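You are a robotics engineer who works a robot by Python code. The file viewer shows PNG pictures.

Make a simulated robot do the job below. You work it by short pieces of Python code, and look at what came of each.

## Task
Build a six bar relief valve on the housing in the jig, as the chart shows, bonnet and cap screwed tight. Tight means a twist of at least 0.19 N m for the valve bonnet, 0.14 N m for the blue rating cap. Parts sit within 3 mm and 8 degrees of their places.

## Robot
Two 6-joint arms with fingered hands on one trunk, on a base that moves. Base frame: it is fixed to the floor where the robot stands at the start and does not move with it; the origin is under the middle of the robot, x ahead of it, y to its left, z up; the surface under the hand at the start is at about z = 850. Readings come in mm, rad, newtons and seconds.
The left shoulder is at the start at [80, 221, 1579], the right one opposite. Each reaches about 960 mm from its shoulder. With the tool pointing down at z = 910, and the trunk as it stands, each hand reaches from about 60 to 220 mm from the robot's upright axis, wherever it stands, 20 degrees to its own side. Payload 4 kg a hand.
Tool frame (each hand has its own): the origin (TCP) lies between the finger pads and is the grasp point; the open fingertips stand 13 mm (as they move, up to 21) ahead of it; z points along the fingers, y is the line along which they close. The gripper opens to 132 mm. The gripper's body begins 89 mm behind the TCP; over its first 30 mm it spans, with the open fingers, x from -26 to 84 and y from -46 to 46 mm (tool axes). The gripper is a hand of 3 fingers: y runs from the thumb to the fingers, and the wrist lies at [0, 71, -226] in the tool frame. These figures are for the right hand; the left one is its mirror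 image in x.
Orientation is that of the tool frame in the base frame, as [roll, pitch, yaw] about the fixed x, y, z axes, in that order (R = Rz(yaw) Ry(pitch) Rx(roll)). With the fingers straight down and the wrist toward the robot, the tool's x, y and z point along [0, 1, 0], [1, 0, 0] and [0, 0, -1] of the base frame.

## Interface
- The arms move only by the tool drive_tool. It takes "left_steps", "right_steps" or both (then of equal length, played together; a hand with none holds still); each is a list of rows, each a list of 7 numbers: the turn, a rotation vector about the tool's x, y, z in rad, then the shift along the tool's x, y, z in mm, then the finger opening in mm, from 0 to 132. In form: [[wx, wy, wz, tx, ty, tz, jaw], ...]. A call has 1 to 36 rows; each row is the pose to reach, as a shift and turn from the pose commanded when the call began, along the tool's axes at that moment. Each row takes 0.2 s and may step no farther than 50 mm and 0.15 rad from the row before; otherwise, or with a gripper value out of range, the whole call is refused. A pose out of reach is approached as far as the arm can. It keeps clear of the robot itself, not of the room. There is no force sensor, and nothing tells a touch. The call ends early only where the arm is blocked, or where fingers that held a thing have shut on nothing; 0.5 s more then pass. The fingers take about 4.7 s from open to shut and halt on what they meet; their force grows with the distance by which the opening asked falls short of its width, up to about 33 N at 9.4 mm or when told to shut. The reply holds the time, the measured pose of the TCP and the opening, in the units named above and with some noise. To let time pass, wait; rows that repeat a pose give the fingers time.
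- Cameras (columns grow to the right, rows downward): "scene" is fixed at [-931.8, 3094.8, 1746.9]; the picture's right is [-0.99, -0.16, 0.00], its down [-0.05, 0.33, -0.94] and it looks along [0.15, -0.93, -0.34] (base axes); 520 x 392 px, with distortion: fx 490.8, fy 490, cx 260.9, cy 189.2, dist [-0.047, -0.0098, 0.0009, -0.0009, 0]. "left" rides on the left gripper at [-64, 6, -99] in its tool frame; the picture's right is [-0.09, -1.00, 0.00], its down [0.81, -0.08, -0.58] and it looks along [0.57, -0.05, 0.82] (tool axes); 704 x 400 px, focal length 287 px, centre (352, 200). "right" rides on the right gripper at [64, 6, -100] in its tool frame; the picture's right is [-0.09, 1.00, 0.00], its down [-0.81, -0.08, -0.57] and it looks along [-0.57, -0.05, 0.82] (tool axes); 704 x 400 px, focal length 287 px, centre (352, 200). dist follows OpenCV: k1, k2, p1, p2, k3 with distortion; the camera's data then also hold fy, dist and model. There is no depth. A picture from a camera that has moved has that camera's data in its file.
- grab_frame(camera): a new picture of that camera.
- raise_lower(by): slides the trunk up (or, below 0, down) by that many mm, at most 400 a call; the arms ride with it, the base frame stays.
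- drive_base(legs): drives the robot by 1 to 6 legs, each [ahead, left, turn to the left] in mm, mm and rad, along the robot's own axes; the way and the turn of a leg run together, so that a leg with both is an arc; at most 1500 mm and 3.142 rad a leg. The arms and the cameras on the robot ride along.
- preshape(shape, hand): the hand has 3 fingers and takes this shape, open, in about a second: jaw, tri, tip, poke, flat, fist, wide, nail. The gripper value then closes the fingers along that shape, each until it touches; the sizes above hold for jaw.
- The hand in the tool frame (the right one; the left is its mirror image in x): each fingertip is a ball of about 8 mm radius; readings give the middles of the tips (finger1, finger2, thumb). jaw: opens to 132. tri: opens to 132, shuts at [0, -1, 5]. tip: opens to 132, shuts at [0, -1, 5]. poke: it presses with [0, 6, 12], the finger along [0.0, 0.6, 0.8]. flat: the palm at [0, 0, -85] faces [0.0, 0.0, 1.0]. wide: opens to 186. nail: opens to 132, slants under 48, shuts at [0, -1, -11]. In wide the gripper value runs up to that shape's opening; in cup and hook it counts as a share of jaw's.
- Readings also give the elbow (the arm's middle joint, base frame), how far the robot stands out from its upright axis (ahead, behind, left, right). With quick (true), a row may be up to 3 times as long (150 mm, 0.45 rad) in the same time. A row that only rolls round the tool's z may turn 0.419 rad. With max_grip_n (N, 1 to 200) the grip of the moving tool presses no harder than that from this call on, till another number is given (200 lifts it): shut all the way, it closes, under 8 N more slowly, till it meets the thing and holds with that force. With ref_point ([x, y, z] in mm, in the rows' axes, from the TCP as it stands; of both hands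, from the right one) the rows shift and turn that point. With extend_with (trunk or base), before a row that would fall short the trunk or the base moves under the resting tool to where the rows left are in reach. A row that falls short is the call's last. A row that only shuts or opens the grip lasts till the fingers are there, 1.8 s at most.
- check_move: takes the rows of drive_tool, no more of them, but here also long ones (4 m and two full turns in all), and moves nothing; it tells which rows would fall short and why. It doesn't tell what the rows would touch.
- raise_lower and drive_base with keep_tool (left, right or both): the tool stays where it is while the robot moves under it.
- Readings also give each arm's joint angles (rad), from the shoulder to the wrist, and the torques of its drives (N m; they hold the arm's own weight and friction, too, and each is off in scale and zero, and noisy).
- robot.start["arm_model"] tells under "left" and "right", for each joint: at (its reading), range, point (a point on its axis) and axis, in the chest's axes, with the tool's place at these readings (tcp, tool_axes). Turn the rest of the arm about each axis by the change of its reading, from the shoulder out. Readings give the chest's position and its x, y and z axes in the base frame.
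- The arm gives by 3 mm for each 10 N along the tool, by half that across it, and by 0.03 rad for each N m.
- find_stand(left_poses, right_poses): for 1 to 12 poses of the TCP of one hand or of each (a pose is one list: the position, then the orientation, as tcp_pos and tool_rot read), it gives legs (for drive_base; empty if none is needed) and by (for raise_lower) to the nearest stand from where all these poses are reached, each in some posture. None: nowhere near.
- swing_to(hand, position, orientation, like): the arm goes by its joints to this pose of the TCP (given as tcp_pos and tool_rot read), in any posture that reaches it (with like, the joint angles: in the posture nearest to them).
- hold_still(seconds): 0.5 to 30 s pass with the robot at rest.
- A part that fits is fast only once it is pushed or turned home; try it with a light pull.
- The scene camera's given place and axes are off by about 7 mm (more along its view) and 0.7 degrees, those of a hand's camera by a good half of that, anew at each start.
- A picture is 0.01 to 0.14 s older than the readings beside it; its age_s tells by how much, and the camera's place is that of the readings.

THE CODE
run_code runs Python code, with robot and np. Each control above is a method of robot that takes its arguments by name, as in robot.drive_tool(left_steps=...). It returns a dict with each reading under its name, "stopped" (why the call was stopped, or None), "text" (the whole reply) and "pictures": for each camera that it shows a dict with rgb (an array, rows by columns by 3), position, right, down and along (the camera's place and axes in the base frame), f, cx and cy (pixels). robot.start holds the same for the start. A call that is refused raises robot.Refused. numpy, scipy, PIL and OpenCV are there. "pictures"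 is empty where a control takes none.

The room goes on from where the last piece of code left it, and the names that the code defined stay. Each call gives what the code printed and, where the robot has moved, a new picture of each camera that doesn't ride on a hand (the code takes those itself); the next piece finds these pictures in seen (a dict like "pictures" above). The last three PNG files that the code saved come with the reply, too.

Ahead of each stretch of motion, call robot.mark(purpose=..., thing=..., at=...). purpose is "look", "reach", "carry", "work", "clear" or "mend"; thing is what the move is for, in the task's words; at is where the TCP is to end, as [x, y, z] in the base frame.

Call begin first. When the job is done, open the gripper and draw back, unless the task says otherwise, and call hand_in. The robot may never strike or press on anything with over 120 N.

Request:
begin()

```text
The code runs in /workdir/runs/start0.
time_s: 0.0
left_tcp_pos: [443.4, 592.9, 984.9]
left_tool_rot: [-3.141, 0.002, 1.572]
left_gripper_width: 132.0
left_shape: jaw
left_fingertips: [[-12.3, 73.7, 4.6], [11.7, 73.9, 4.9], [-0.9, -73.9, 2.9]]
left_joint angles: [0.712, 0.557, 0.0, 0.93, -0.48, -2.004, -0.799]
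left_joint torques: [0.77, 20.14, 0.52, 6.06, -0.22, -0.39, 0.01]
left_elbow: [254.7, 372.8, 1279.7]
right_tcp_pos: [573.3, -3.6, 984.8]
right_tool_rot: [-3.139, 0.001, 1.57]
right_gripper_width: 131.8
right_shape: jaw
right_fingertips: [[12.0, 75.0, 5.1], [-12.4, 73.9, 5.2], [0.0, -75.8, 5.0]]
right_joint angles: [-0.368, 0.709, 0.0, 0.663, 0.26, -2.021, 0.401]
right_joint torques: [1.04, 20.24, 1.2, 7.11, 0.18, -0.38, 0.16]
right_elbow: [333.1, -121.8, 1316.9]
trunk travel left (down, up): [-831.0, 9.0]
robot x, y, heading: [-0.2, -1.1, 0.0]
stands out: [708.0, 290.0, 650.0, 311.0]
chest position: [4.7, 2.5, 1579.1]
chest axes: [[1.0, 0.0, -0.003], [0.0, 1.0, -0.0016], [0.003, 0.0016, 1.0]]
at 0 s; pictures: scene
```

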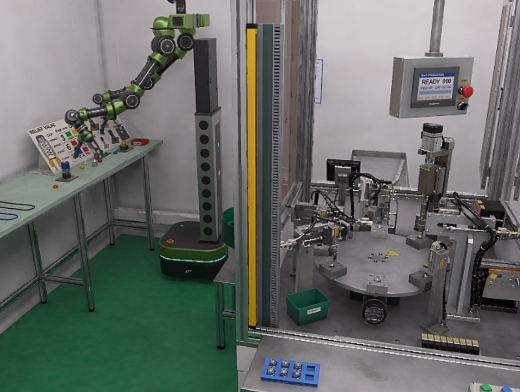

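```python
from PIL import Image
import cv2
print(robot.start.keys())
def save(p,name,s=1):
    im=Image.fromarray(p['rgb'])
    if s!=1: im=im.resize((int(im.width*s),int(im.height*s)),Image.LANCZOS)
    im.save(name)
P={}
for c in ['scene','left','right']:
    r=robot.grab_frame(camera=c)
    p=r['pictures'][c];P[c]=p
    print(c,{k:v for k,v in p.items() if k!='rgb'})
save(P['left'],'l.png',2);save(P['right'],'r.png',2)
Image.fromarray(P['scene']['rgb'][70:230,0:200]).resize((1200,960),Image.LANCZOS).save('s.png')
print(robot.start['arm_model'])
```

```text
dict_keys(['stopped', 'text', 'time_s', 'left_tcp_pos', 'left_tool_rot', 'left_gripper_width', 'left_shape', 'left_fingertips', 'left_joint angles', 'left_joint torques', 'left_elbow', 'right_tcp_pos', 'right_tool_rot', 'right_gripper_width', 'right_shape', 'right_fingertips', 'right_joint angles', 'right_joint torques', 'right_elbow', 'trunk travel left (down, up)', 'robot x, y, heading', 'stands out', 'chest position', 'chest axes', 'pictures', 'arm_model'])
scene {'position': array([-931.8, 3094.8, 1746.9]), 'right': array([-0.9871, -0.1603,  0.    ]), 'down': array([-0.0542,  0.3336, -0.9412]), 'along': array([ 0.1509, -0.929 , -0.338 ]), 'f': 490.8, 'cx': 260.9, 'cy': 189.2, 'fy': 490.0, 'dist': array([-0.047 , -0.0098,  0.0009, -0.0009,  0.    ]), 'model': 'radial', 'age_s': 0.072}
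left {'position': array([ 449.5,  530.2, 1085.3]), 'right': array([-0.9958, -0.0916,  0.0012]), 'down': array([-0.0743,  0.8155,  0.5739]), 'along': array([-0.0536,  0.5714, -0.8189]), 'f': 286.7, 'cx': 352.0, 'cy': 200.0, 'age_s': 0.043}
right {'position': array([ 579.4,   59.4, 1084.6]), 'right': array([ 0.9958, -0.092 , -0.001 ]), 'down': array([-0.0746, -0.814 ,  0.576 ]), 'along': array([-0.0539, -0.5735, -0.8174]), 'f': 286.7, 'cx': 352.0, 'cy': 200.0, 'age_s': 0.021}
{'left': {'at': [0.71262, 0.55659, 0.0, 0.93061, -0.48049, -2.00329, -0.80023], 'range': [[-1.8675, 1.8675], [-1.15192, 2.16421], [0.0, 0.0], [0.03491, 2.56563], [-2.86234, 2.86234], [-2.00713, 2.00713], [-3.00197, 3.00197]], 'point': [[74.9, 218.1, 104.3], [75.2, 218.3, 0.7], [120.5, 257.3, -94.6], [250.4, 369.4, -296.9], [330.6, 438.7, -343.5], [506.1, 590.2, -362.1], [461.3, 590.3, -416.0]], 'axis': [[-0.003, -0.0016, 1.0], [0.6538, -0.7567, 0.0008], [0.0, 0.0, 0.0], [0.6538, -0.7567, 0.0008], [-0.7543, -0.6516, 0.0803], [0.552, -0.6955, -0.46], [0.6389, -0.0017, 0.7693]], 'slides': [False, False, False, False, False, False, False], 'tcp': [436.5, 590.7, -588.1], 'tool_axes': [[0.0, 1.0, 0.0022], [1.0, 0.0, 0.005], [0.005, 0.0022, -1.0]]}, 'right': {'at': [-0.36774, 0.70825, 0.0, 0.6634, 0.25936, -2.02057, 0.40195], 'range': [[-1.8675, 1.8675], [-1.15192, 2.16421], [0.0, 0.0], [0.03491, 2.56563], [-2.86234, 2.86234], [-2.00713, 2.00713], [-3.00197, 3.00197]], 'point': [[74.9, -223.5, 103.6], [75.2, -223.4, 0.0], [143.7, -196.9, -85.2], [330.5, -124.9, -259.2], [423.8, -88.9, -317.7], [636.6, -6.9, -363.0], [591.9, -6.8, -416.8]], 'axis': [[0.003, 0.0016, -1.0], [0.3596, -0.9331, -0.0004], [0.0, 0.0, 0.0], [0.3596, -0.9331, -0.0004], [0.9153, 0.3528, -0.1946], [0.3009, -0.9198, -0.2519], [-0.6391, 0.0016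, -0.7691]], 'slides': [False, False, False, False, False, False, False], 'tcp': [567.0, -6.4, -588.9], 'tool_axes': [[-0.0001, 1.0, 0.0021], [1.0, 0.0001, 0.0048], [0.0048, 0.0021, -1.0]]}}
at 0 s; pictures: l.png, r.png, s.png
```

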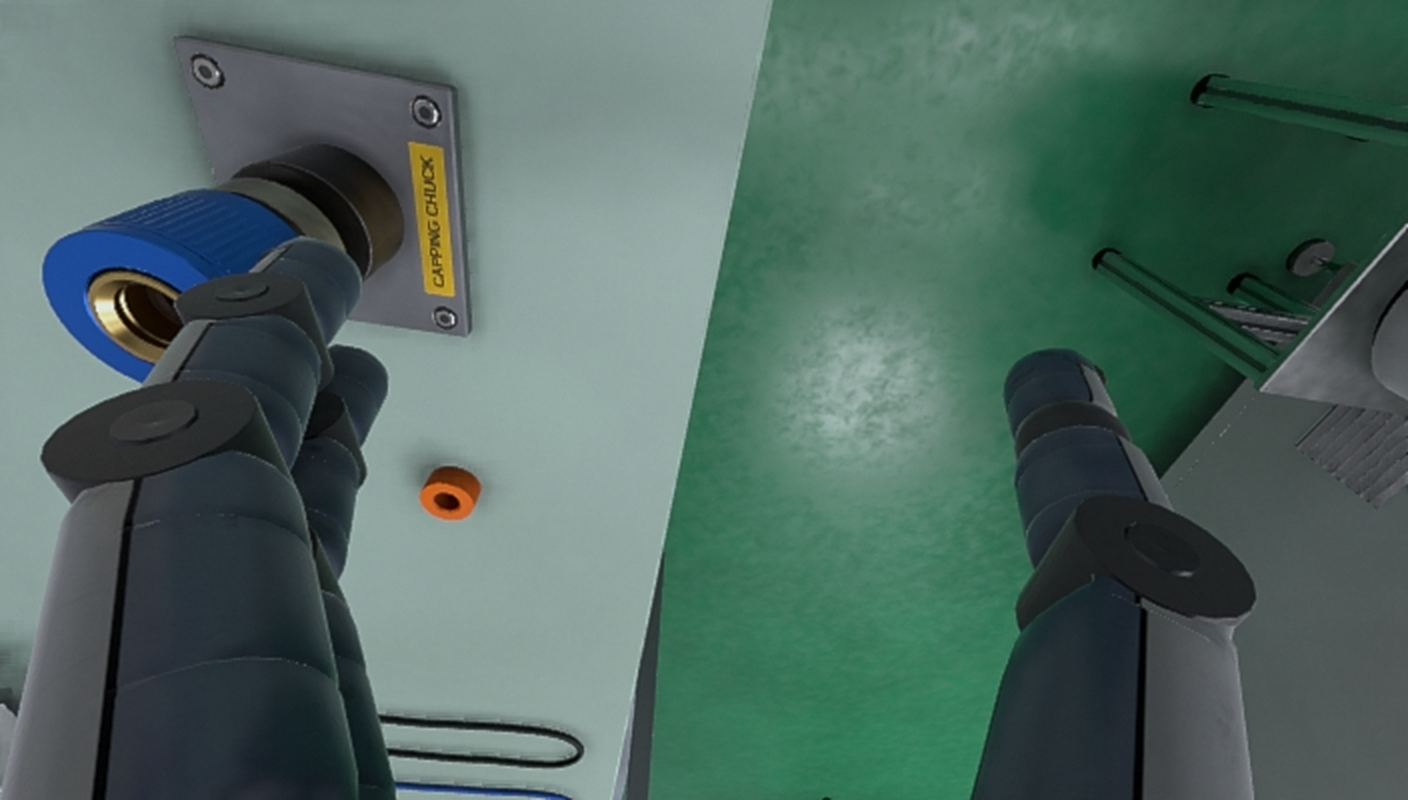

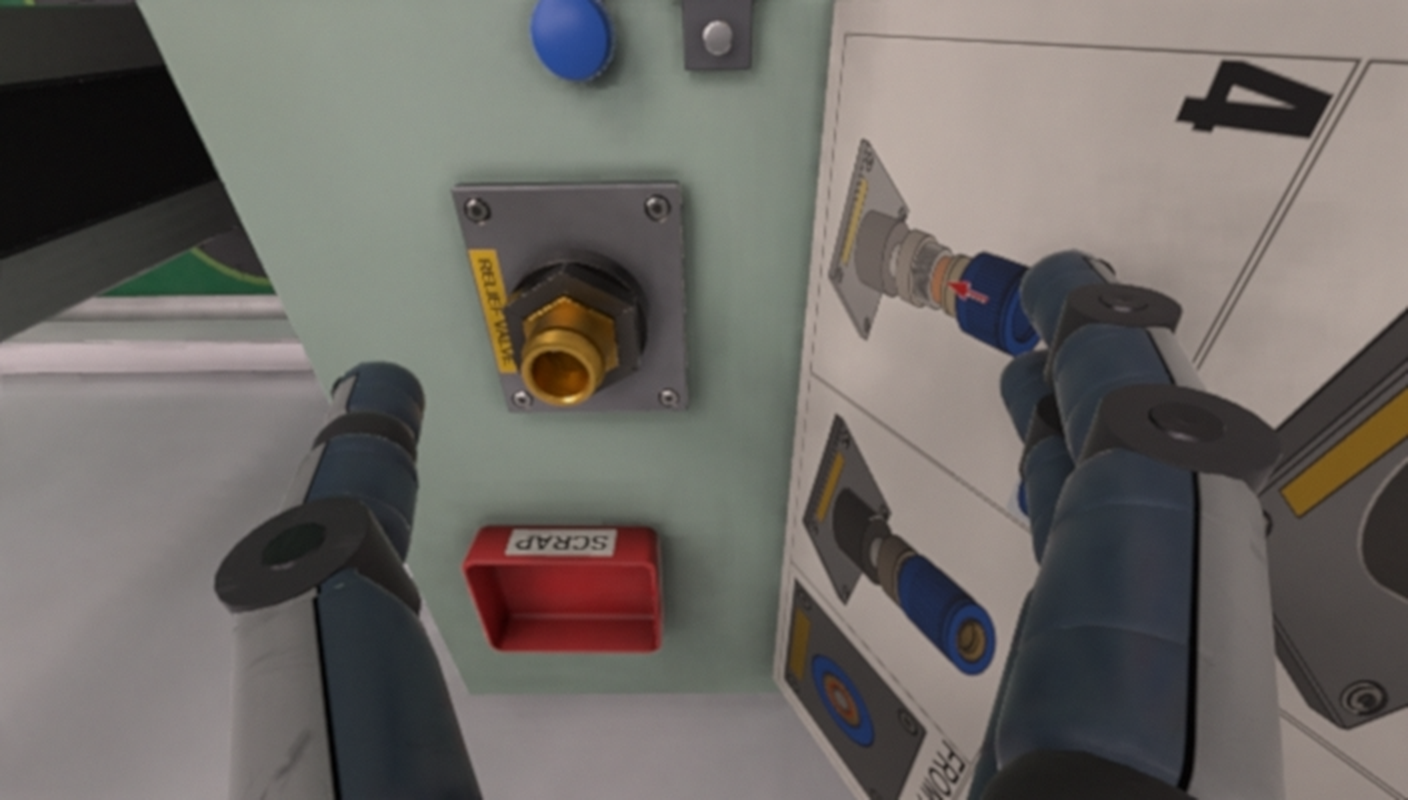

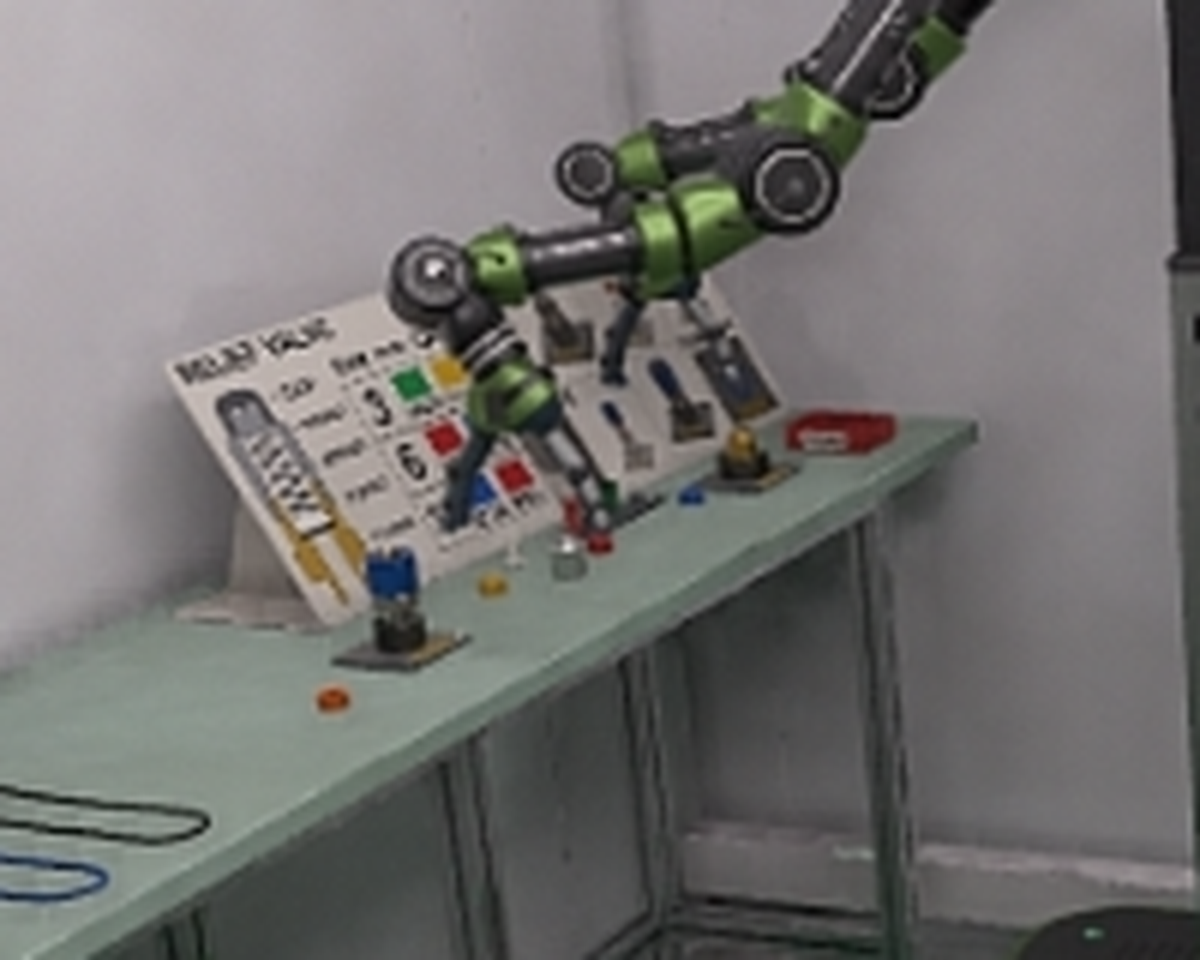

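```python
from scipy.spatial.transform import Rotation as Rot
from scipy.optimize import least_squares
np.set_printoptions(precision=3,suppress=True,linewidth=150)
def ray(p,u,v):
    if 'dist' in p:
        K=np.array([[p['f'],0,p['cx']],[0,p['fy'],p['cy']],[0,0,1]])
        x,y=cv2.undistortPoints(np.array([[[u,v]]],float),K,p['dist'])[0,0]
    else:
        x=(u-p['cx'])/p['f'];y=(v-p['cy'])/p['f']
    d=p['along']+x*p['right']+y*p['down']
    return p['position'],d/np.linalg.norm(d)
def onz(p,u,v,z):
    o,d=ray(p,u,v);return o+d*(z-o[2])/d[2]
def proj(p,X):
    X=np.atleast_2d(X)-p['position']
    c=np.stack([X@p['right'],X@p['down'],X@p['along']],1)
    if 'dist' in p:
        K=np.array([[p['f'],0,p['cx']],[0,p['fy'],p['cy']],[0,0,1]])
        return cv2.projectPoints(c,np.zeros(3),np.zeros(3),K,p['dist'])[0][:,0]
    return c[:,:2]/c[:,2:]*p['f']+[p['cx'],p['cy']]
def tri(obs):
    A=np.zeros((3,3));b=np.zeros(3)
    for p,u,v in obs:
        o,d=ray(p,u,v);M=np.eye(3)-np.outer(d,d);A+=M;b+=M@o
    X=np.linalg.solve(A,b)
    return X,[proj(p,X)[0]-[u,v] for p,u,v in obs]
S=P['scene']
for n,(u,v) in dict(orange=(333,704),chuck=(400,650),yellow=(492,590),poppet=(514,566),bonnet=(568,574),redcap=(598,549),redspring=(575,535),green=(607,512),blue=(692,500),jig=(743,477),scrap=(840,445),chartL=(330,625),chartR=(790,415)).items():
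    print(n,onz(S,u/6,v/6+70,850))
R_=P['right']
for n,(u,v,z) in dict(blue=(572,35,862),peg=(718,38,865),j1=(453,188,856),j2=(683,185,856),j3=(688,408,856),j4=(510,412,856),top=(560,370,905),chart=(835,0,850),chart2=(775,690,850),edge=(135,0,850),edge2=(468,692,850)).items():
    print(n,onz(R_,u/2,v/2,z))
L_=P['left']
for n,(u,v,z) in dict(orange=(448,498,860),c1=(175,38,856),c2=(452,88,856),c3=(467,335,856),edge=(772,0,850)).items():
    print(n,onz(L_,u/2,v/2,z))
AM=robot.start['arm_model']
def fk(h,q,pts=False):
    m=AM[h];R=np.eye(3);t=np.zeros(3);ps=[]
    for i in range(7):
        a=np.array(m['axis'][i]);p=np.array(m['point'][i])
        ps.append(R@p+t)
        if np.linalg.norm(a)<.5: continue
        Ri=Rot.from_rotvec(a/np.linalg.norm(a)*(q[i]-m['at'][i])).as_matrix()
        t=t+R@(p-Ri@p);R=R@Ri
    T=R@np.array(m['tcp'])+t;RR=R@np.array(m['tool_axes']).T
    return (T,RR,ps) if pts else (T,RR)
print(fk('right',robot.start['right_joint angles']))
```

```text
orange [590.67  779.682 850.   ]
chuck [612.072 624.604 850.   ]
yellow [620.754 428.553 850.   ]
poppet [640.285 345.353 850.   ]
bonnet [569.31  363.625 850.   ]
redcap [580.995 272.374 850.   ]
redspring [631.401 225.68  850.   ]
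green [639.358 133.593 850.   ]
blue [565.939  71.718 850.   ]
jig [550.299 -31.926 850.   ]
scrap [ 495.565 -190.96   850.   ]
chartL [723.788 562.728 850.   ]
chartR [ 617.822 -325.376  850.   ]
blue [535.089  52.976 862.   ]
peg [582.656  47.9   865.   ]
j1 [476.807   7.845 856.   ]
j2 [565.596   0.794 856.   ]
j3 [ 556.033 -105.07   856.   ]
j4 [467.977 -99.457 856.   ]
top [515.793 -48.241 905.   ]
chart [622.81   54.268 850.   ]
chart2 [ 593.521 -384.904  850.   ]
edge [388.746  75.891 850.   ]
edge2 [ 354.622 -366.268  850.   ]
orange [567.65  764.971 860.   ]
c1 [626.373 557.558 856.   ]
c2 [535.504 564.224 856.   ]
c3 [544.494 664.188 856.   ]
edge [426.365 528.588 850.   ]
(array([ 567.092,   -5.971, -588.559]), array([[-0.001,  1.   ,  0.005],
       [ 1.   ,  0.001,  0.003],
       [ 0.003,  0.005, -1.   ]]))
at 0 s; pictures: none, as the robot has not moved
```

```python
def Ryaw(deg): return Rot.from_euler('xyz',[np.pi,0,np.radians(deg)]).as_matrix()
IDX=[0,1,3,4,5,6]
def ik(h,pos,R,q0,chest):
    rg=np.array(AM[h]['range'])[IDX]
    def f(x):
        q=np.zeros(7);q[IDX]=x
        T,RR=fk(h,q)
        return np.r_[T+chest-pos,200*Rot.from_matrix(RR@R.T).as_rotvec()]
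    x0=np.clip(np.array(q0)[IDX],rg[:,0]+1e-4,rg[:,1]-1e-4)
    s=least_squares(f,x0,bounds=(rg[:,0],rg[:,1]),max_nfev=40)
    q=np.zeros(7);q[IDX]=s.x
    return q,np.linalg.norm(s.fun)
import time
t0=time.time()
for dz in [0,-100,-200,-300]:
    ch=np.array([4.7,2.5,1579+dz-5])
    print('dz',dz)
    for sgn in [1,-1]:
        q=np.array(AM['right']['at'])
        for yaw in range(90,90+sgn*361,sgn*30):
            q,e=ik('right',np.array([516,-48,940.]),Ryaw(yaw),q,ch)
            print('  ',yaw,q[IDX].round(2),round(e,1))
            if e>60: break
print(time.time()-t0)
```

```text
dz 0
   90 [-0.33  0.5   0.85  0.24 -2.01  0.37] 14.0
   120 [-0.4   0.56  0.74 -0.09 -2.01 -0.14] 18.0
   150 [-0.46  0.43  0.99 -0.4  -2.01 -0.65] 0.6
   180 [-0.51  0.34  1.14 -0.62 -1.82 -1.11] 0.0
   210 [-0.53  0.23  1.29 -0.7  -1.54 -1.54] 0.0
   240 [-0.51  0.13  1.43 -0.63 -1.22 -1.99] 0.0
   270 [-0.44  0.06  1.51 -0.34 -0.95 -2.59] 0.0
   300 [-0.46  0.03  1.53 -0.17 -0.85 -3.  ] 39.6
   330 [-0.61 -0.04  1.51 -0.41 -0.65 -3.  ] 123.0
   90 [-0.33  0.5   0.85  0.24 -2.01  0.37] 14.0
   60 [-0.27  0.4   1.05  0.51 -1.94  0.86] 0.0
   30 [-0.23  0.29  1.21  0.67 -1.7   1.3 ] 0.0
   0 [-0.23  0.18  1.36  0.69 -1.4   1.73] 0.0
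   -30 [-0.27  0.09  1.47  0.53 -1.09  2.23] 0.0
   -60 [-0.35  0.05  1.53  0.14 -0.89  2.92] 0.0
   -90 [-0.22  0.01  1.52  0.26 -0.79  3.  ] 77.4
dz -100
   90 [-0.33  1.04  0.03  0.22 -1.99  0.32] 65.1
   90 [-0.33  1.04  0.03  0.22 -1.99  0.32] 65.1
dz -200
   90 [-0.35  1.14  0.03  0.24 -2.01  0.44] 111.8
   90 [-0.35  1.14  0.03  0.24 -2.01  0.44] 111.8
dz -300
   90 [-0.38  1.27  0.03  0.28 -2.01  0.61] 166.7
   90 [-0.38  1.27  0.03  0.28 -2.01  0.61] 166.7
0.24948596954345703
at 0 s; pictures: none, as the robot has not moved
```

```python
def ony(p,u,v,y):
    o,d=ray(p,u,v);return o+d*(y-o[1])/d[1]
print(ony(S,165/6,362/6+70,548), ony(S,330/6,625/6+70,562))
print('chuck top',ony(S,393/6,552/6+70,624),'spring top',ony(S,573/6,497/6+70,225),'bonnet top',ony(S,568/6,537/6+70,363),'poppet',ony(S,514/6,540/6+70,345),'housing',ony(S,742/6,428/6+70,-32))
ch=np.array([4.7,2.5,1574])
for nm,pos in dict(poppet=[612,328,870],spring=[600,207,890],bonnet=[542,345,880],jig=[516,-48,930],jighi=[516,-48,1000]).items():
    print(nm)
    for sgn in [1,-1]:
        q=np.array(AM['left']['at'])
        for yaw in range(90,90+sgn*361,sgn*30):
            q,e=ik('left',np.array(pos,float),Ryaw(yaw),q,ch)
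            print('  ',yaw,q[IDX].round(2),round(e,1))
            if e>80: break
```

```text
[ 872.032  548.    1109.44 ] [724.264 562.    849.742]
chuck top [605.575 624.    949.175] spring top [628.969 225.    893.043] bonnet top [564.762 363.    890.394] poppet [636.815 345.    878.707] housing [545.812 -32.    909.155]
poppet
   90 [ 0.18  0.78  0.21 -0.11 -1.55 -0.14] 38.6
   120 [ 0.23  0.78  0.21  0.19 -1.54  0.23] 37.5
   150 [ 0.28  0.77  0.21  0.46 -1.44  0.59] 28.1
   180 [ 0.32  0.75  0.21  0.69 -1.26  0.93] 12.0
   210 [ 0.33  0.81  0.03  0.9  -0.95  1.18] 5.9
   240 [ 0.3   0.8   0.03  0.98 -0.64  1.57] 25.4
   270 [ 0.23  0.79  0.03  0.59 -0.3   2.39] 37.8
   300 [ 0.27  0.77  0.03  0.34 -0.18  3.  ] 59.9
   330 [0.08 0.8  0.03 2.17 0.72 1.68] 21.1
   360 [0.07 0.82 0.03 2.28 1.01 2.04] 1.0
   390 [0.08 0.76 0.21 2.5  1.31 2.29] 16.3
   420 [0.12 0.78 0.21 2.75 1.47 2.63] 31.0
   450 [0.13 0.78 0.21 2.86 1.55 3.  ] 56.3
   90 [ 0.18  0.78  0.21 -0.11 -1.55 -0.14] 38.6
   60 [ 0.12  0.78  0.21 -0.4  -1.47 -0.51] 31.1
   30 [ 0.08  0.76  0.21 -0.64 -1.31 -0.85] 16.3
   0 [ 0.07  0.82  0.03 -0.86 -1.01 -1.11] 1.0
   -30 [ 0.08  0.8   0.03 -0.97 -0.72 -1.46] 21.1
   -60 [ 0.14  0.79  0.03 -0.79 -0.38 -2.09] 35.9
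   -90 [ 0.15  0.78  0.03 -0.25 -0.21 -3.  ] 49.1
   -120 [ 0.09  0.71  0.03 -0.65 -0.   -3.  ] 98.6
spring
   90 [-0.02  0.8   0.21  0.02 -1.64  0.02] 18.4
   120 [ 0.03  0.79  0.21  0.31 -1.59  0.4 ] 13.6
   150 [ 0.08  0.78  0.21  0.56 -1.46  0.76] 0.8
   180 [ 0.11  0.84  0.03  0.78 -1.18  1.04] 16.0
   210 [ 0.11  0.82  0.03  0.91 -0.91  1.39] 37.2
   240 [ 0.07  0.81  0.03  0.83 -0.58  1.91] 55.7
   270 [-0.    0.81  0.03  0.15 -0.35  3.  ] 64.0
   300 [ 0.09  0.76  0.03  0.47 -0.22  3.  ] 99.5
   90 [-0.02  0.8   0.21  0.02 -1.64  0.02] 18.4
   60 [-0.08  0.79  0.21 -0.28 -1.6  -0.36] 14.5
   30 [-0.14  0.78  0.21 -0.53 -1.47 -0.73] 2.4
   0 [-0.17  0.84  0.03 -0.76 -1.2  -1.  ] 13.9
   -30 [-0.17  0.82  0.03 -0.9  -0.94 -1.35] 35.1
   -60 [-0.13  0.81  0.03 -0.85 -0.62 -1.84] 54.2
   -90 [-0.04  0.81  0.03 -0.11 -0.35 -3.  ] 63.3
   -120 [-0.14  0.77  0.03 -0.43 -0.24 -3.  ] 94.7
bonnet
   90 [ 0.23  0.73  0.28 -0.15 -1.69 -0.19] 0.0
   120 [ 0.3   0.73  0.27  0.15 -1.69  0.19] 0.0
   150 [ 0.36  0.83  0.03  0.42 -1.48  0.52] 6.7
   180 [ 0.41  0.81  0.03  0.66 -1.33  0.84] 22.2
   210 [ 0.43  0.79  0.03  0.85 -1.11  1.17] 42.5
   240 [ 0.41  0.78  0.03  0.92 -0.82  1.56] 63.7
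   270 [ 0.33  0.77  0.03  0.61 -0.46  2.32] 79.2
   300 [ 0.34  0.76  0.03  0.28 -0.33  3.  ] 91.0
   90 [ 0.23  0.73  0.28 -0.15 -1.69 -0.19] 0.0
   60 [ 0.17  0.83  0.03 -0.42 -1.48 -0.52] 6.8
   30 [ 0.12  0.81  0.03 -0.66 -1.33 -0.84] 22.3
   0 [ 0.1   0.79  0.03 -0.85 -1.11 -1.17] 42.6
   -30 [ 0.11  0.78  0.03 -0.92 -0.82 -1.56] 63.8
   -60 [ 0.19  0.77  0.03 -0.6  -0.46 -2.32] 79.3
   -90 [ 0.18  0.76  0.03 -0.28 -0.33 -3.  ] 91.1
jig
   90 [-0.49  0.67  0.55  0.32 -1.85  0.48] 0.0
   120 [-0.44  0.54  0.79  0.57 -1.75  0.95] 0.0
   150 [-0.42  0.4   1.01  0.7  -1.52  1.39] 0.0
   180 [-0.43  0.28  1.19  0.67 -1.23  1.85] 0.0
   210 [-0.48  0.2   1.31  0.44 -0.94  2.42] 0.0
   240 [-0.51  0.17  1.34  0.13 -0.81  3.  ] 20.1
   270 [-0.37  0.12  1.32  0.36 -0.66  3.  ] 105.6
   90 [-0.49  0.67  0.55  0.32 -1.85  0.48] 0.0
   60 [-0.55  0.76  0.4   0.02 -1.85  0.02] 0.0
   30 [-0.61  0.69  0.53 -0.28 -1.86 -0.43] 0.0
   0 [-0.66  0.56  0.77 -0.54 -1.77 -0.89] 0.0
   -30 [-0.69  0.42  0.99 -0.68 -1.55 -1.34] 0.0
   -60 [-0.68  0.3   1.17 -0.68 -1.26 -1.79] 0.0
   -90 [-0.64  0.21  1.3  -0.48 -0.97 -2.34] 0.0
   -120 [-0.58  0.17  1.34 -0.11 -0.82 -3.  ] 9.7
   -150 [-0.72  0.13  1.32 -0.32 -0.69 -3.  ] 95.9
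jighi
   90 [-0.49  0.71  0.65  0.35 -2.01  0.56] 25.9
   120 [-0.44  0.48  1.1   0.61 -1.96  1.09] 0.0
   150 [-0.42  0.37  1.27  0.7  -1.69  1.54] 0.0
   180 [-0.43  0.26  1.42  0.64 -1.4   1.98] 0.0
   210 [-0.48  0.19  1.53  0.39 -1.13  2.51] 0.0
   240 [-0.51  0.15  1.56  0.13 -1.02  3.  ] 24.1
   270 [-0.37  0.09  1.57  0.3  -0.87  3.  ] 115.3
   90 [-0.49  0.71  0.65  0.35 -2.01  0.56] 25.9
   60 [-0.55  0.86  0.36  0.02 -2.01  0.03] 26.1
   30 [-0.61  0.76  0.56 -0.3  -2.01 -0.48] 26.8
   0 [-0.66  0.49  1.08 -0.58 -1.98 -1.03] 0.0
   -30 [-0.69  0.38  1.25 -0.69 -1.73 -1.48] 0.0
   -60 [-0.68  0.27  1.41 -0.65 -1.43 -1.93] 0.0
   -90 [-0.64  0.19  1.52 -0.43 -1.16 -2.44] 0.0
   -120 [-0.59  0.16  1.56 -0.11 -1.02 -3.  ] 13.1
   -150 [-0.72  0.1   1.57 -0.27 -0.9  -3.  ] 104.7
at 0 s; pictures: none, as the robot has not moved
```

```python
ST={'r':robot.start}
def meas(h,r=None):
    r=r or ST['r']
    return np.array(r[h+'_tcp_pos'],float),Rot.from_euler('xyz',r[h+'_tool_rot']).as_matrix()
CMD={h:[meas(h)[0],Ryaw(90),132.] for h in ['left','right']}
def sync(h):
    p,R=meas(h);CMD[h][0]=p;CMD[h][1]=R
def torows(h,poses):
    p0,R0,_=CMD[h]
    return [[*map(float,Rot.from_matrix(R0.T@R).as_rotvec()),*map(float,R0.T@(np.array(p)-p0)),float(j)] for p,R,j in poses]
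def path(h,wps,v=35,w=0.12,n=None,ease=True,smooth=0.0):
    # wps: list of (pos,R,jaw); returns evenly timed poses
    pts=[tuple(CMD[h])]+[(np.array(p,float),R,j) for p,R,j in wps]
    L=[max(np.linalg.norm(b[0]-a[0])/v,Rot.from_matrix(a[1].T@b[1]).magnitude()/w,1e-3) for a,b in zip(pts,pts[1:])]
    c=np.r_[0,np.cumsum(L)]
    if n is None: n=max(1,int(np.ceil(c[-1]+(1 if ease and c[-1]>1 else 0))))
    def at(s):
        s=min(max(s,0),c[-1]);i=min(np.searchsorted(c,s,side='right')-1,len(L)-1);f=(s-c[i])/L[i]
        a,b=pts[i],pts[i+1]
        return a[0]+(b[0]-a[0])*f,a[1]@Rot.from_rotvec(Rot.from_matrix(a[1].T@b[1]).as_rotvec()*f).as_matrix(),a[2]+(b[2]-a[2])*f
    ws=np.ones(n)
    if ease and n>2: ws[0]=ws[-1]=.5
    ss=np.cumsum(ws)/ws.sum()*c[-1]
    out=[]
    for s in ss:
        p,R,j=at(s)
        d=min(smooth,s,c[-1]-s)
        if d>1e-6: p=np.mean([at(s+k*d)[0] for k in np.linspace(-1,1,9)],0)
        out.append((p,R,j))
    return out
def report(r,hs):
    print('t',r['time_s'],'stopped',r['stopped'],'chest z',r['chest position'][2])
    for h in hs:
        p,R=meas(h,r)
        print(' ',h,p,'err',p-CMD[h][0],'rot err',Rot.from_matrix(R@CMD[h][1].T).as_rotvec(),'w',r[h+'_gripper_width'],'q',r[h+'_joint angles'])
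def play(left=None,right=None,**kw):
    a={}
    if left: a['left_steps']=torows('left',left)
    if right: a['right_steps']=torows('right',right)
    r=robot.drive_tool(**a,**kw);ST['r']=r
    hs=[]
    for h,ps in (('left',left),('right',right)):
        if ps: CMD[h]=[np.array(ps[-1][0],float),ps[-1][1],ps[-1][2]];hs.append(h)
    report(r,hs)
    return r
def check(left=None,right=None,**kw):
    a={}
    if left: a['left_steps']=torows('left',left)
    if right: a['right_steps']=torows('right',right)
    r=robot.check_move(**a,**kw);print(r['text']);return r
PICS={}
def snap(c,name,s=2):
    r=robot.grab_frame(camera=c);p=r['pictures'][c];PICS[name]=p
    for h in ['left','right']:
        p[h+'_pose']=meas(h,r if h+'_tcp_pos' in r else None)
    if s: save(p,name+'.png',s)
    return p
PICS['L0']=P['left'];PICS['R0']=P['right']
Rl=Rot.from_euler('y',-15,degrees=True).as_matrix()@Ryaw(-4)
ps=path('left',[([510,320,1020],Rl,132)])
check(left=ps)
```

```text
every row is in reach
left fingertips at the last pose, as now bent (base frame): [[493.0, 247.0, 1013.0], [516.0, 245.0, 1019.0], [514.0, 395.0, 1020.0]]
at 0 s; pictures: scene
```

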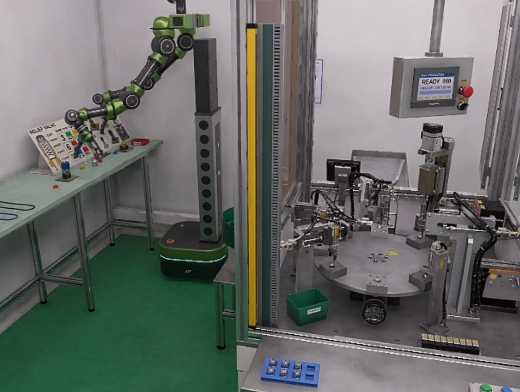

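```python
robot.mark(purpose='look',thing='chart and valve parts',at=[510,320,1020])
r=play(left=ps)
p=snap('left','L1')
```

```text
t 4.3 stopped None chest z 1578.2
  left [ 506.2  319.8 1020.9] err [-3.8 -0.2  0.9] rot err [0.001 0.003 0.002] w 132.0 q [0.077, -0.049, 0.0, 1.834, -0.681, -1.442, -1.649]
at 4 s; pictures: scene, L1.png
```

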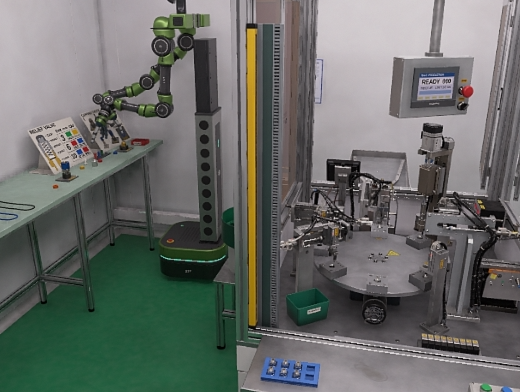

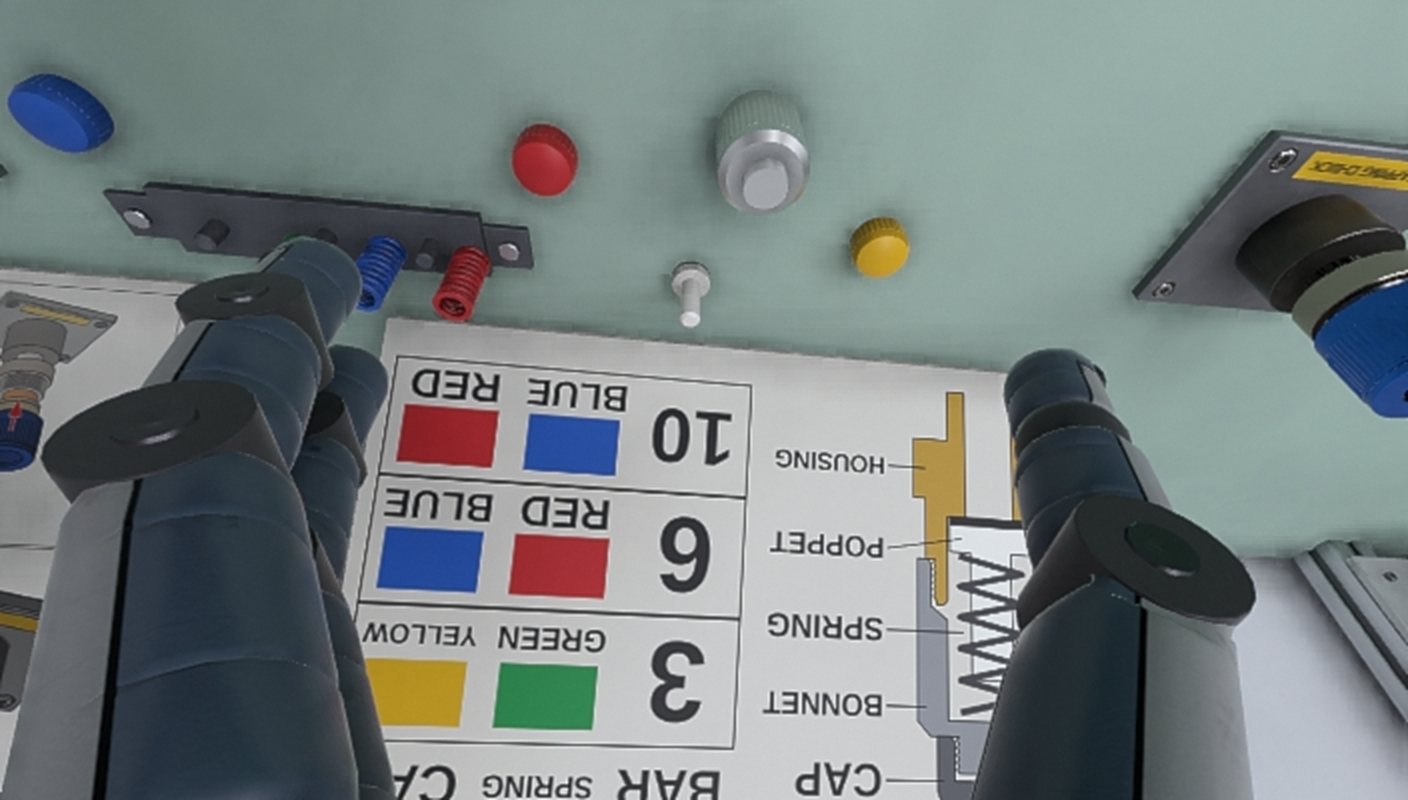

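```python
def stack(c,name,n=6):
    ps_=[snap(c,name,0) for _ in range(n)]
    p=dict(ps_[0]);p['rgb']=np.mean([q['rgb'].astype(float) for q in ps_],0).round().astype(np.uint8)
    for k in ['position','right','down','along']: p[k]=np.mean([q[k] for q in ps_],0)
    for h in ['left','right']:
        p[h+'_pose']=(np.mean([q[h+'_pose'][0] for q in ps_],0),Rot.from_matrix([q[h+'_pose'][1] for q in ps_]).mean().as_matrix())
    PICS[name]=p;return p
from PIL import ImageDraw
def crop(p,u0,v0,u1,v1,s,name,grid=10,ov=None):
    im=Image.fromarray(p['rgb'][v0:v1,u0:u1]).resize(((u1-u0)*s,(v1-v0)*s),Image.BICUBIC)
    d=ImageDraw.Draw(im)
    if grid:
        for u in range((u0//grid+1)*grid,u1,grid):
            x=(u-u0)*s;d.line([x,0,x,8],fill='yellow');d.text((x+2,8),str(u),fill='yellow')
        for v in range((v0//grid+1)*grid,v1,grid):
            y=(v-v0)*s;d.line([0,y,8,y],fill='yellow');d.text((10,y-4),str(v),fill='yellow')
    if ov:
        for X,col in ov:
            uv=(proj(p,X)-[u0,v0])*s
            for a in uv: d.ellipse([a[0]-1,a[1]-1,a[0]+1,a[1]+1],fill=col)
    if name: im.save(name)
    return im
r=robot.grab_frame(camera='left');print(r['text'])
p=stack('left','L1');print(p['position'],p['left_pose'][0],p['right_pose'][0])
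q=stack('right','R1');print(q['position'])
S1=stack('scene','S1',10)
crop(p,200,30,470,180,5,'a.png')
crop(q,220,85,360,215,8,'b.png')
crop(S1,20,100,150,200,10,'c.png')
```

```text
taken
[ 419.2  320.3 1098.7] [ 506.2  319.8 1020.9] [572.9  -4.1 984.8]
[ 579.1   59.  1084.5]
at 4 s; pictures: a.png, b.png, c.png
```

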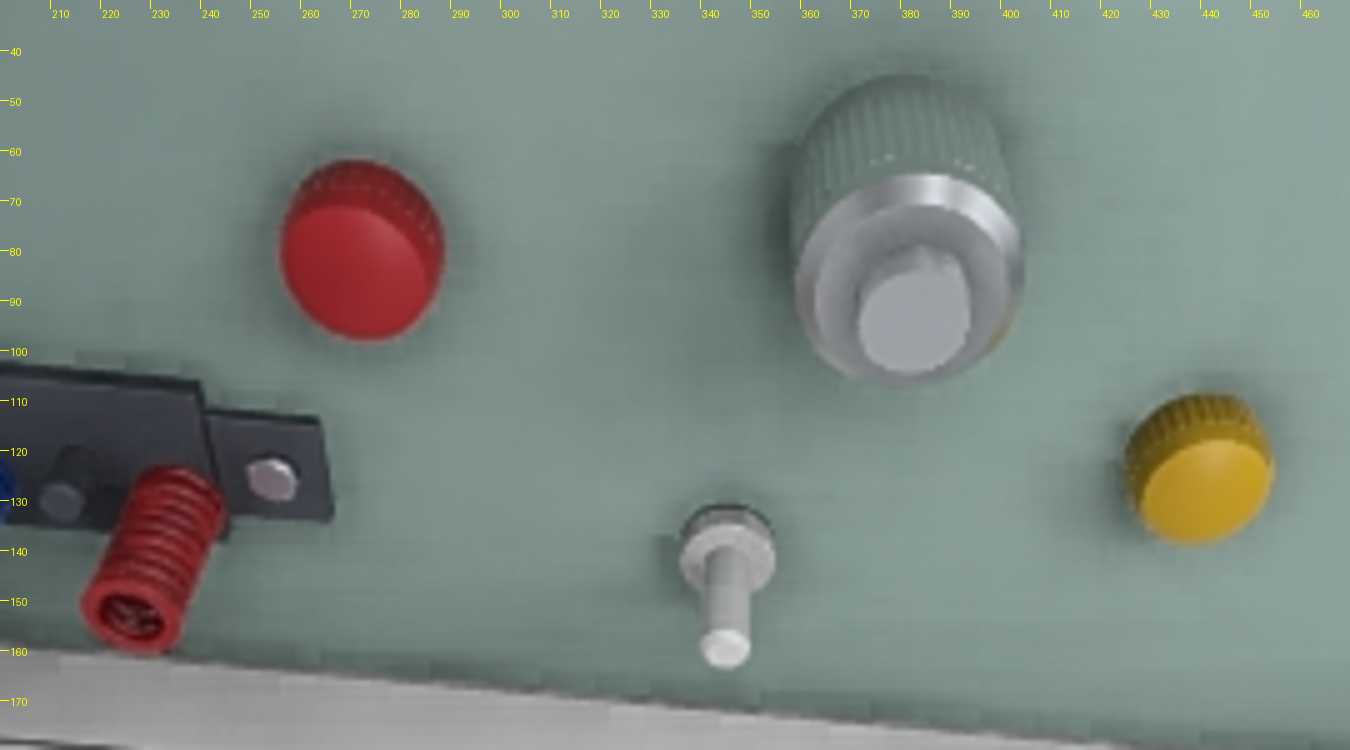

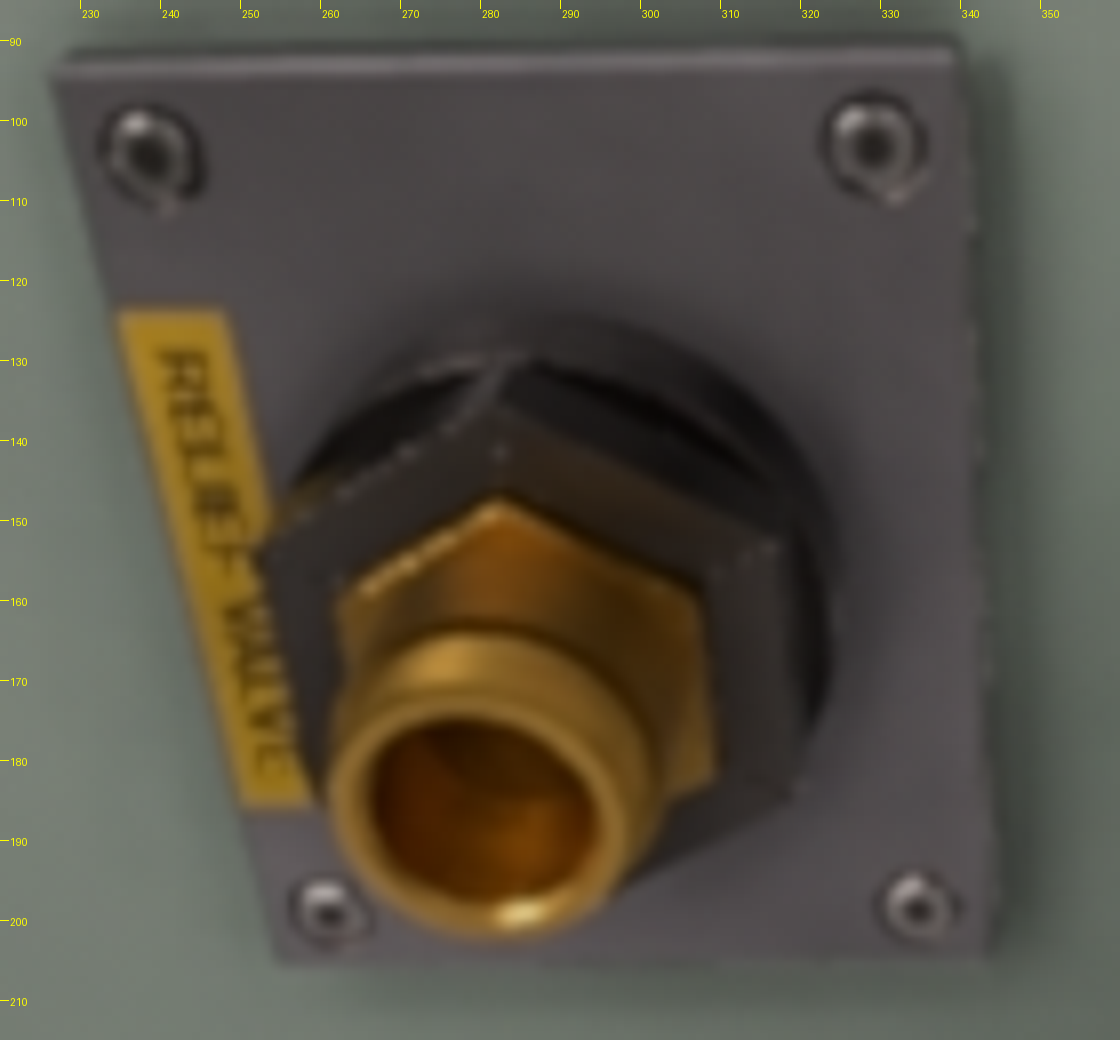

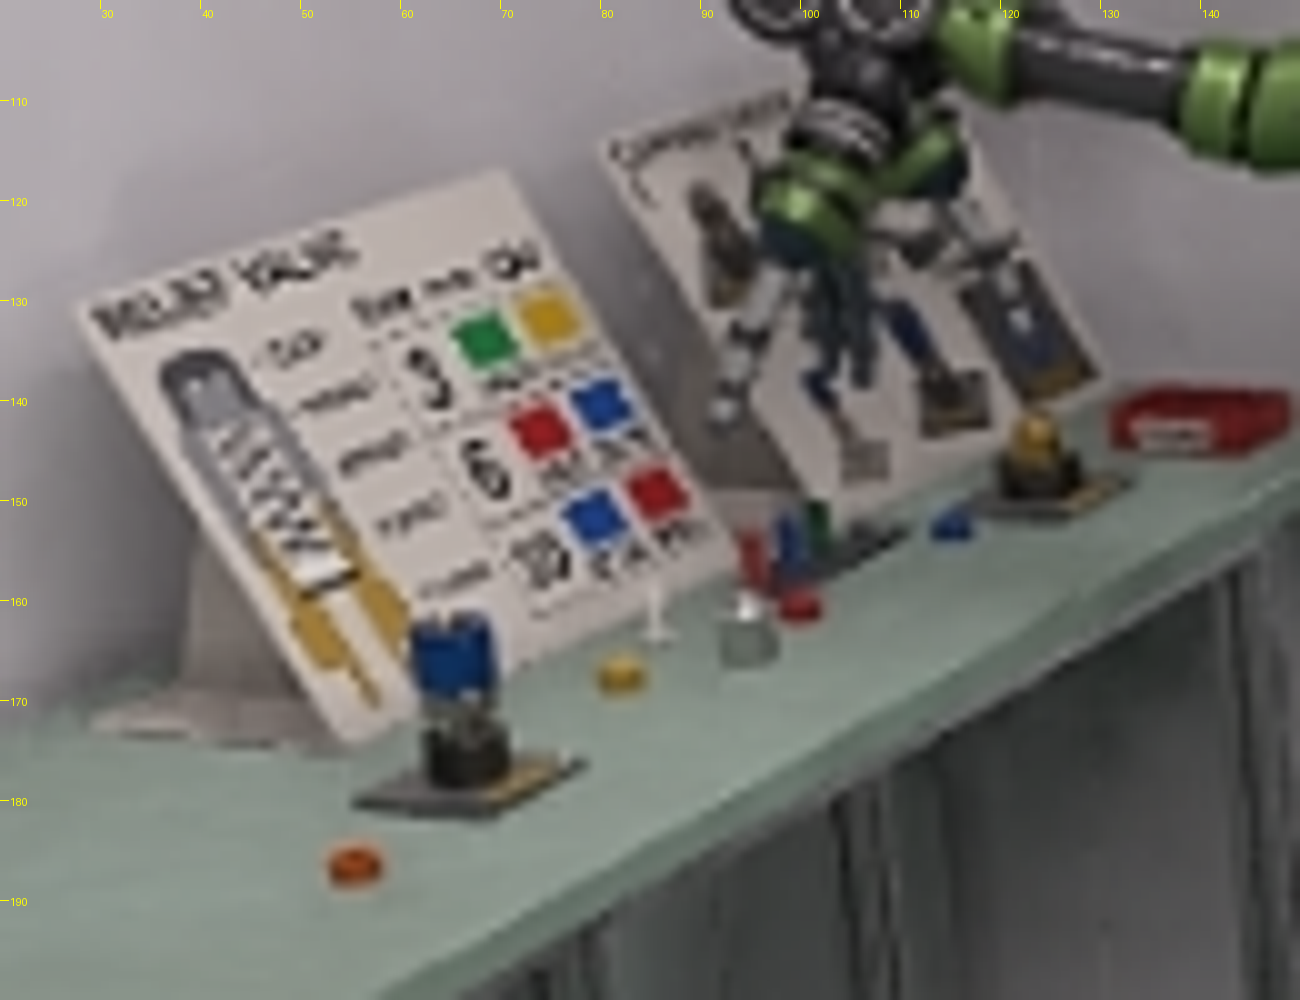

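```python
L0=PICS['L0'];L1=PICS['L1'];R1=PICS['R1']
print('bolt a',tri([(L0,207/2,71/2),(L1,1165/2,290/2)]))
print('bolt b',tri([(L0,426/2,111/2),(L1,1284/2,160/2)]))
print('corner',tri([(L0,175/2,38/2),(L1,1137/2,298/2)]))
print('rack bolt',tri([(R1,718/2,38/2),(L1,137/2,219/2)]))
print('blue cap',tri([(R1,570/2,37/2),(L1,52/2,119/2)]))
def c5(x,y): return 200+x/5,30+y/5
for z in [850,855,858,860]: print('poppet disc',z,onz(L1,*c5(728,557),z))
for z in [880,885,890,895]: print('poppet top',z,onz(L1,*c5(726,648),z))
for z in [890,895,900,905]: print('spring top',z,onz(L1,*c5(131,615),z))
for z in [853,856]: print('spring base',z,onz(L1,*c5(180,505),z))
for z in [885,890,895,900]: print('bonnet top',z,onz(L1,*c5(914,320),z))
print('bonnet base',onz(L1,*c5(900,180),850))
crop(L1,0,25,130,135,8,'a.png');crop(R1,250,0,390,60,8,'b.png');crop(L1,440,185,530,400,5,'c.png')
```

```text
bolt a (array([609.67 , 565.355, 863.272]), [array([6.791, 0.398]), array([-0.863,  3.465])])
bolt b (array([539.536, 571.475, 861.941]), [array([5.783, 0.606]), array([-2.392,  4.542])])
corner (array([617.939, 556.88 , 860.587]), [array([7.623, 0.571]), array([-0.794,  3.644])])
rack bolt (array([582.942,  47.145, 853.406]), [array([ 0.927, -0.829]), array([-0.972, -0.61 ])])
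blue cap (array([533.268,  51.967, 858.237]), [array([ 0.311, -0.32 ]), array([-0.521, -0.284])])
poppet disc 850 [617.794 317.301 850.   ]
poppet disc 855 [613.801 317.362 855.   ]
poppet disc 858 [611.405 317.398 858.   ]
poppet disc 860 [609.808 317.422 860.   ]
poppet top 880 [617.087 317.429 880.   ]
poppet top 885 [612.563 317.495 885.   ]
poppet top 890 [608.039 317.56  890.   ]
poppet top 895 [603.515 317.626 895.   ]
spring top 890 [602.818 204.317 890.   ]
spring top 895 [598.419 207.096 895.   ]
spring top 900 [594.02  209.874 900.   ]
spring top 905 [589.621 212.653 905.   ]
spring base 853 [604.981 203.297 853.   ]
spring base 856 [602.712 204.725 856.   ]
bonnet top 885 [541.14  347.332 885.   ]
bonnet top 890 [538.287 346.7   890.   ]
bonnet top 895 [535.434 346.067 895.   ]
bonnet top 900 [532.581 345.435 900.   ]
bonnet base [534.977 346.522 850.   ]
at 4 s; pictures: a.png, b.png, c.png
```

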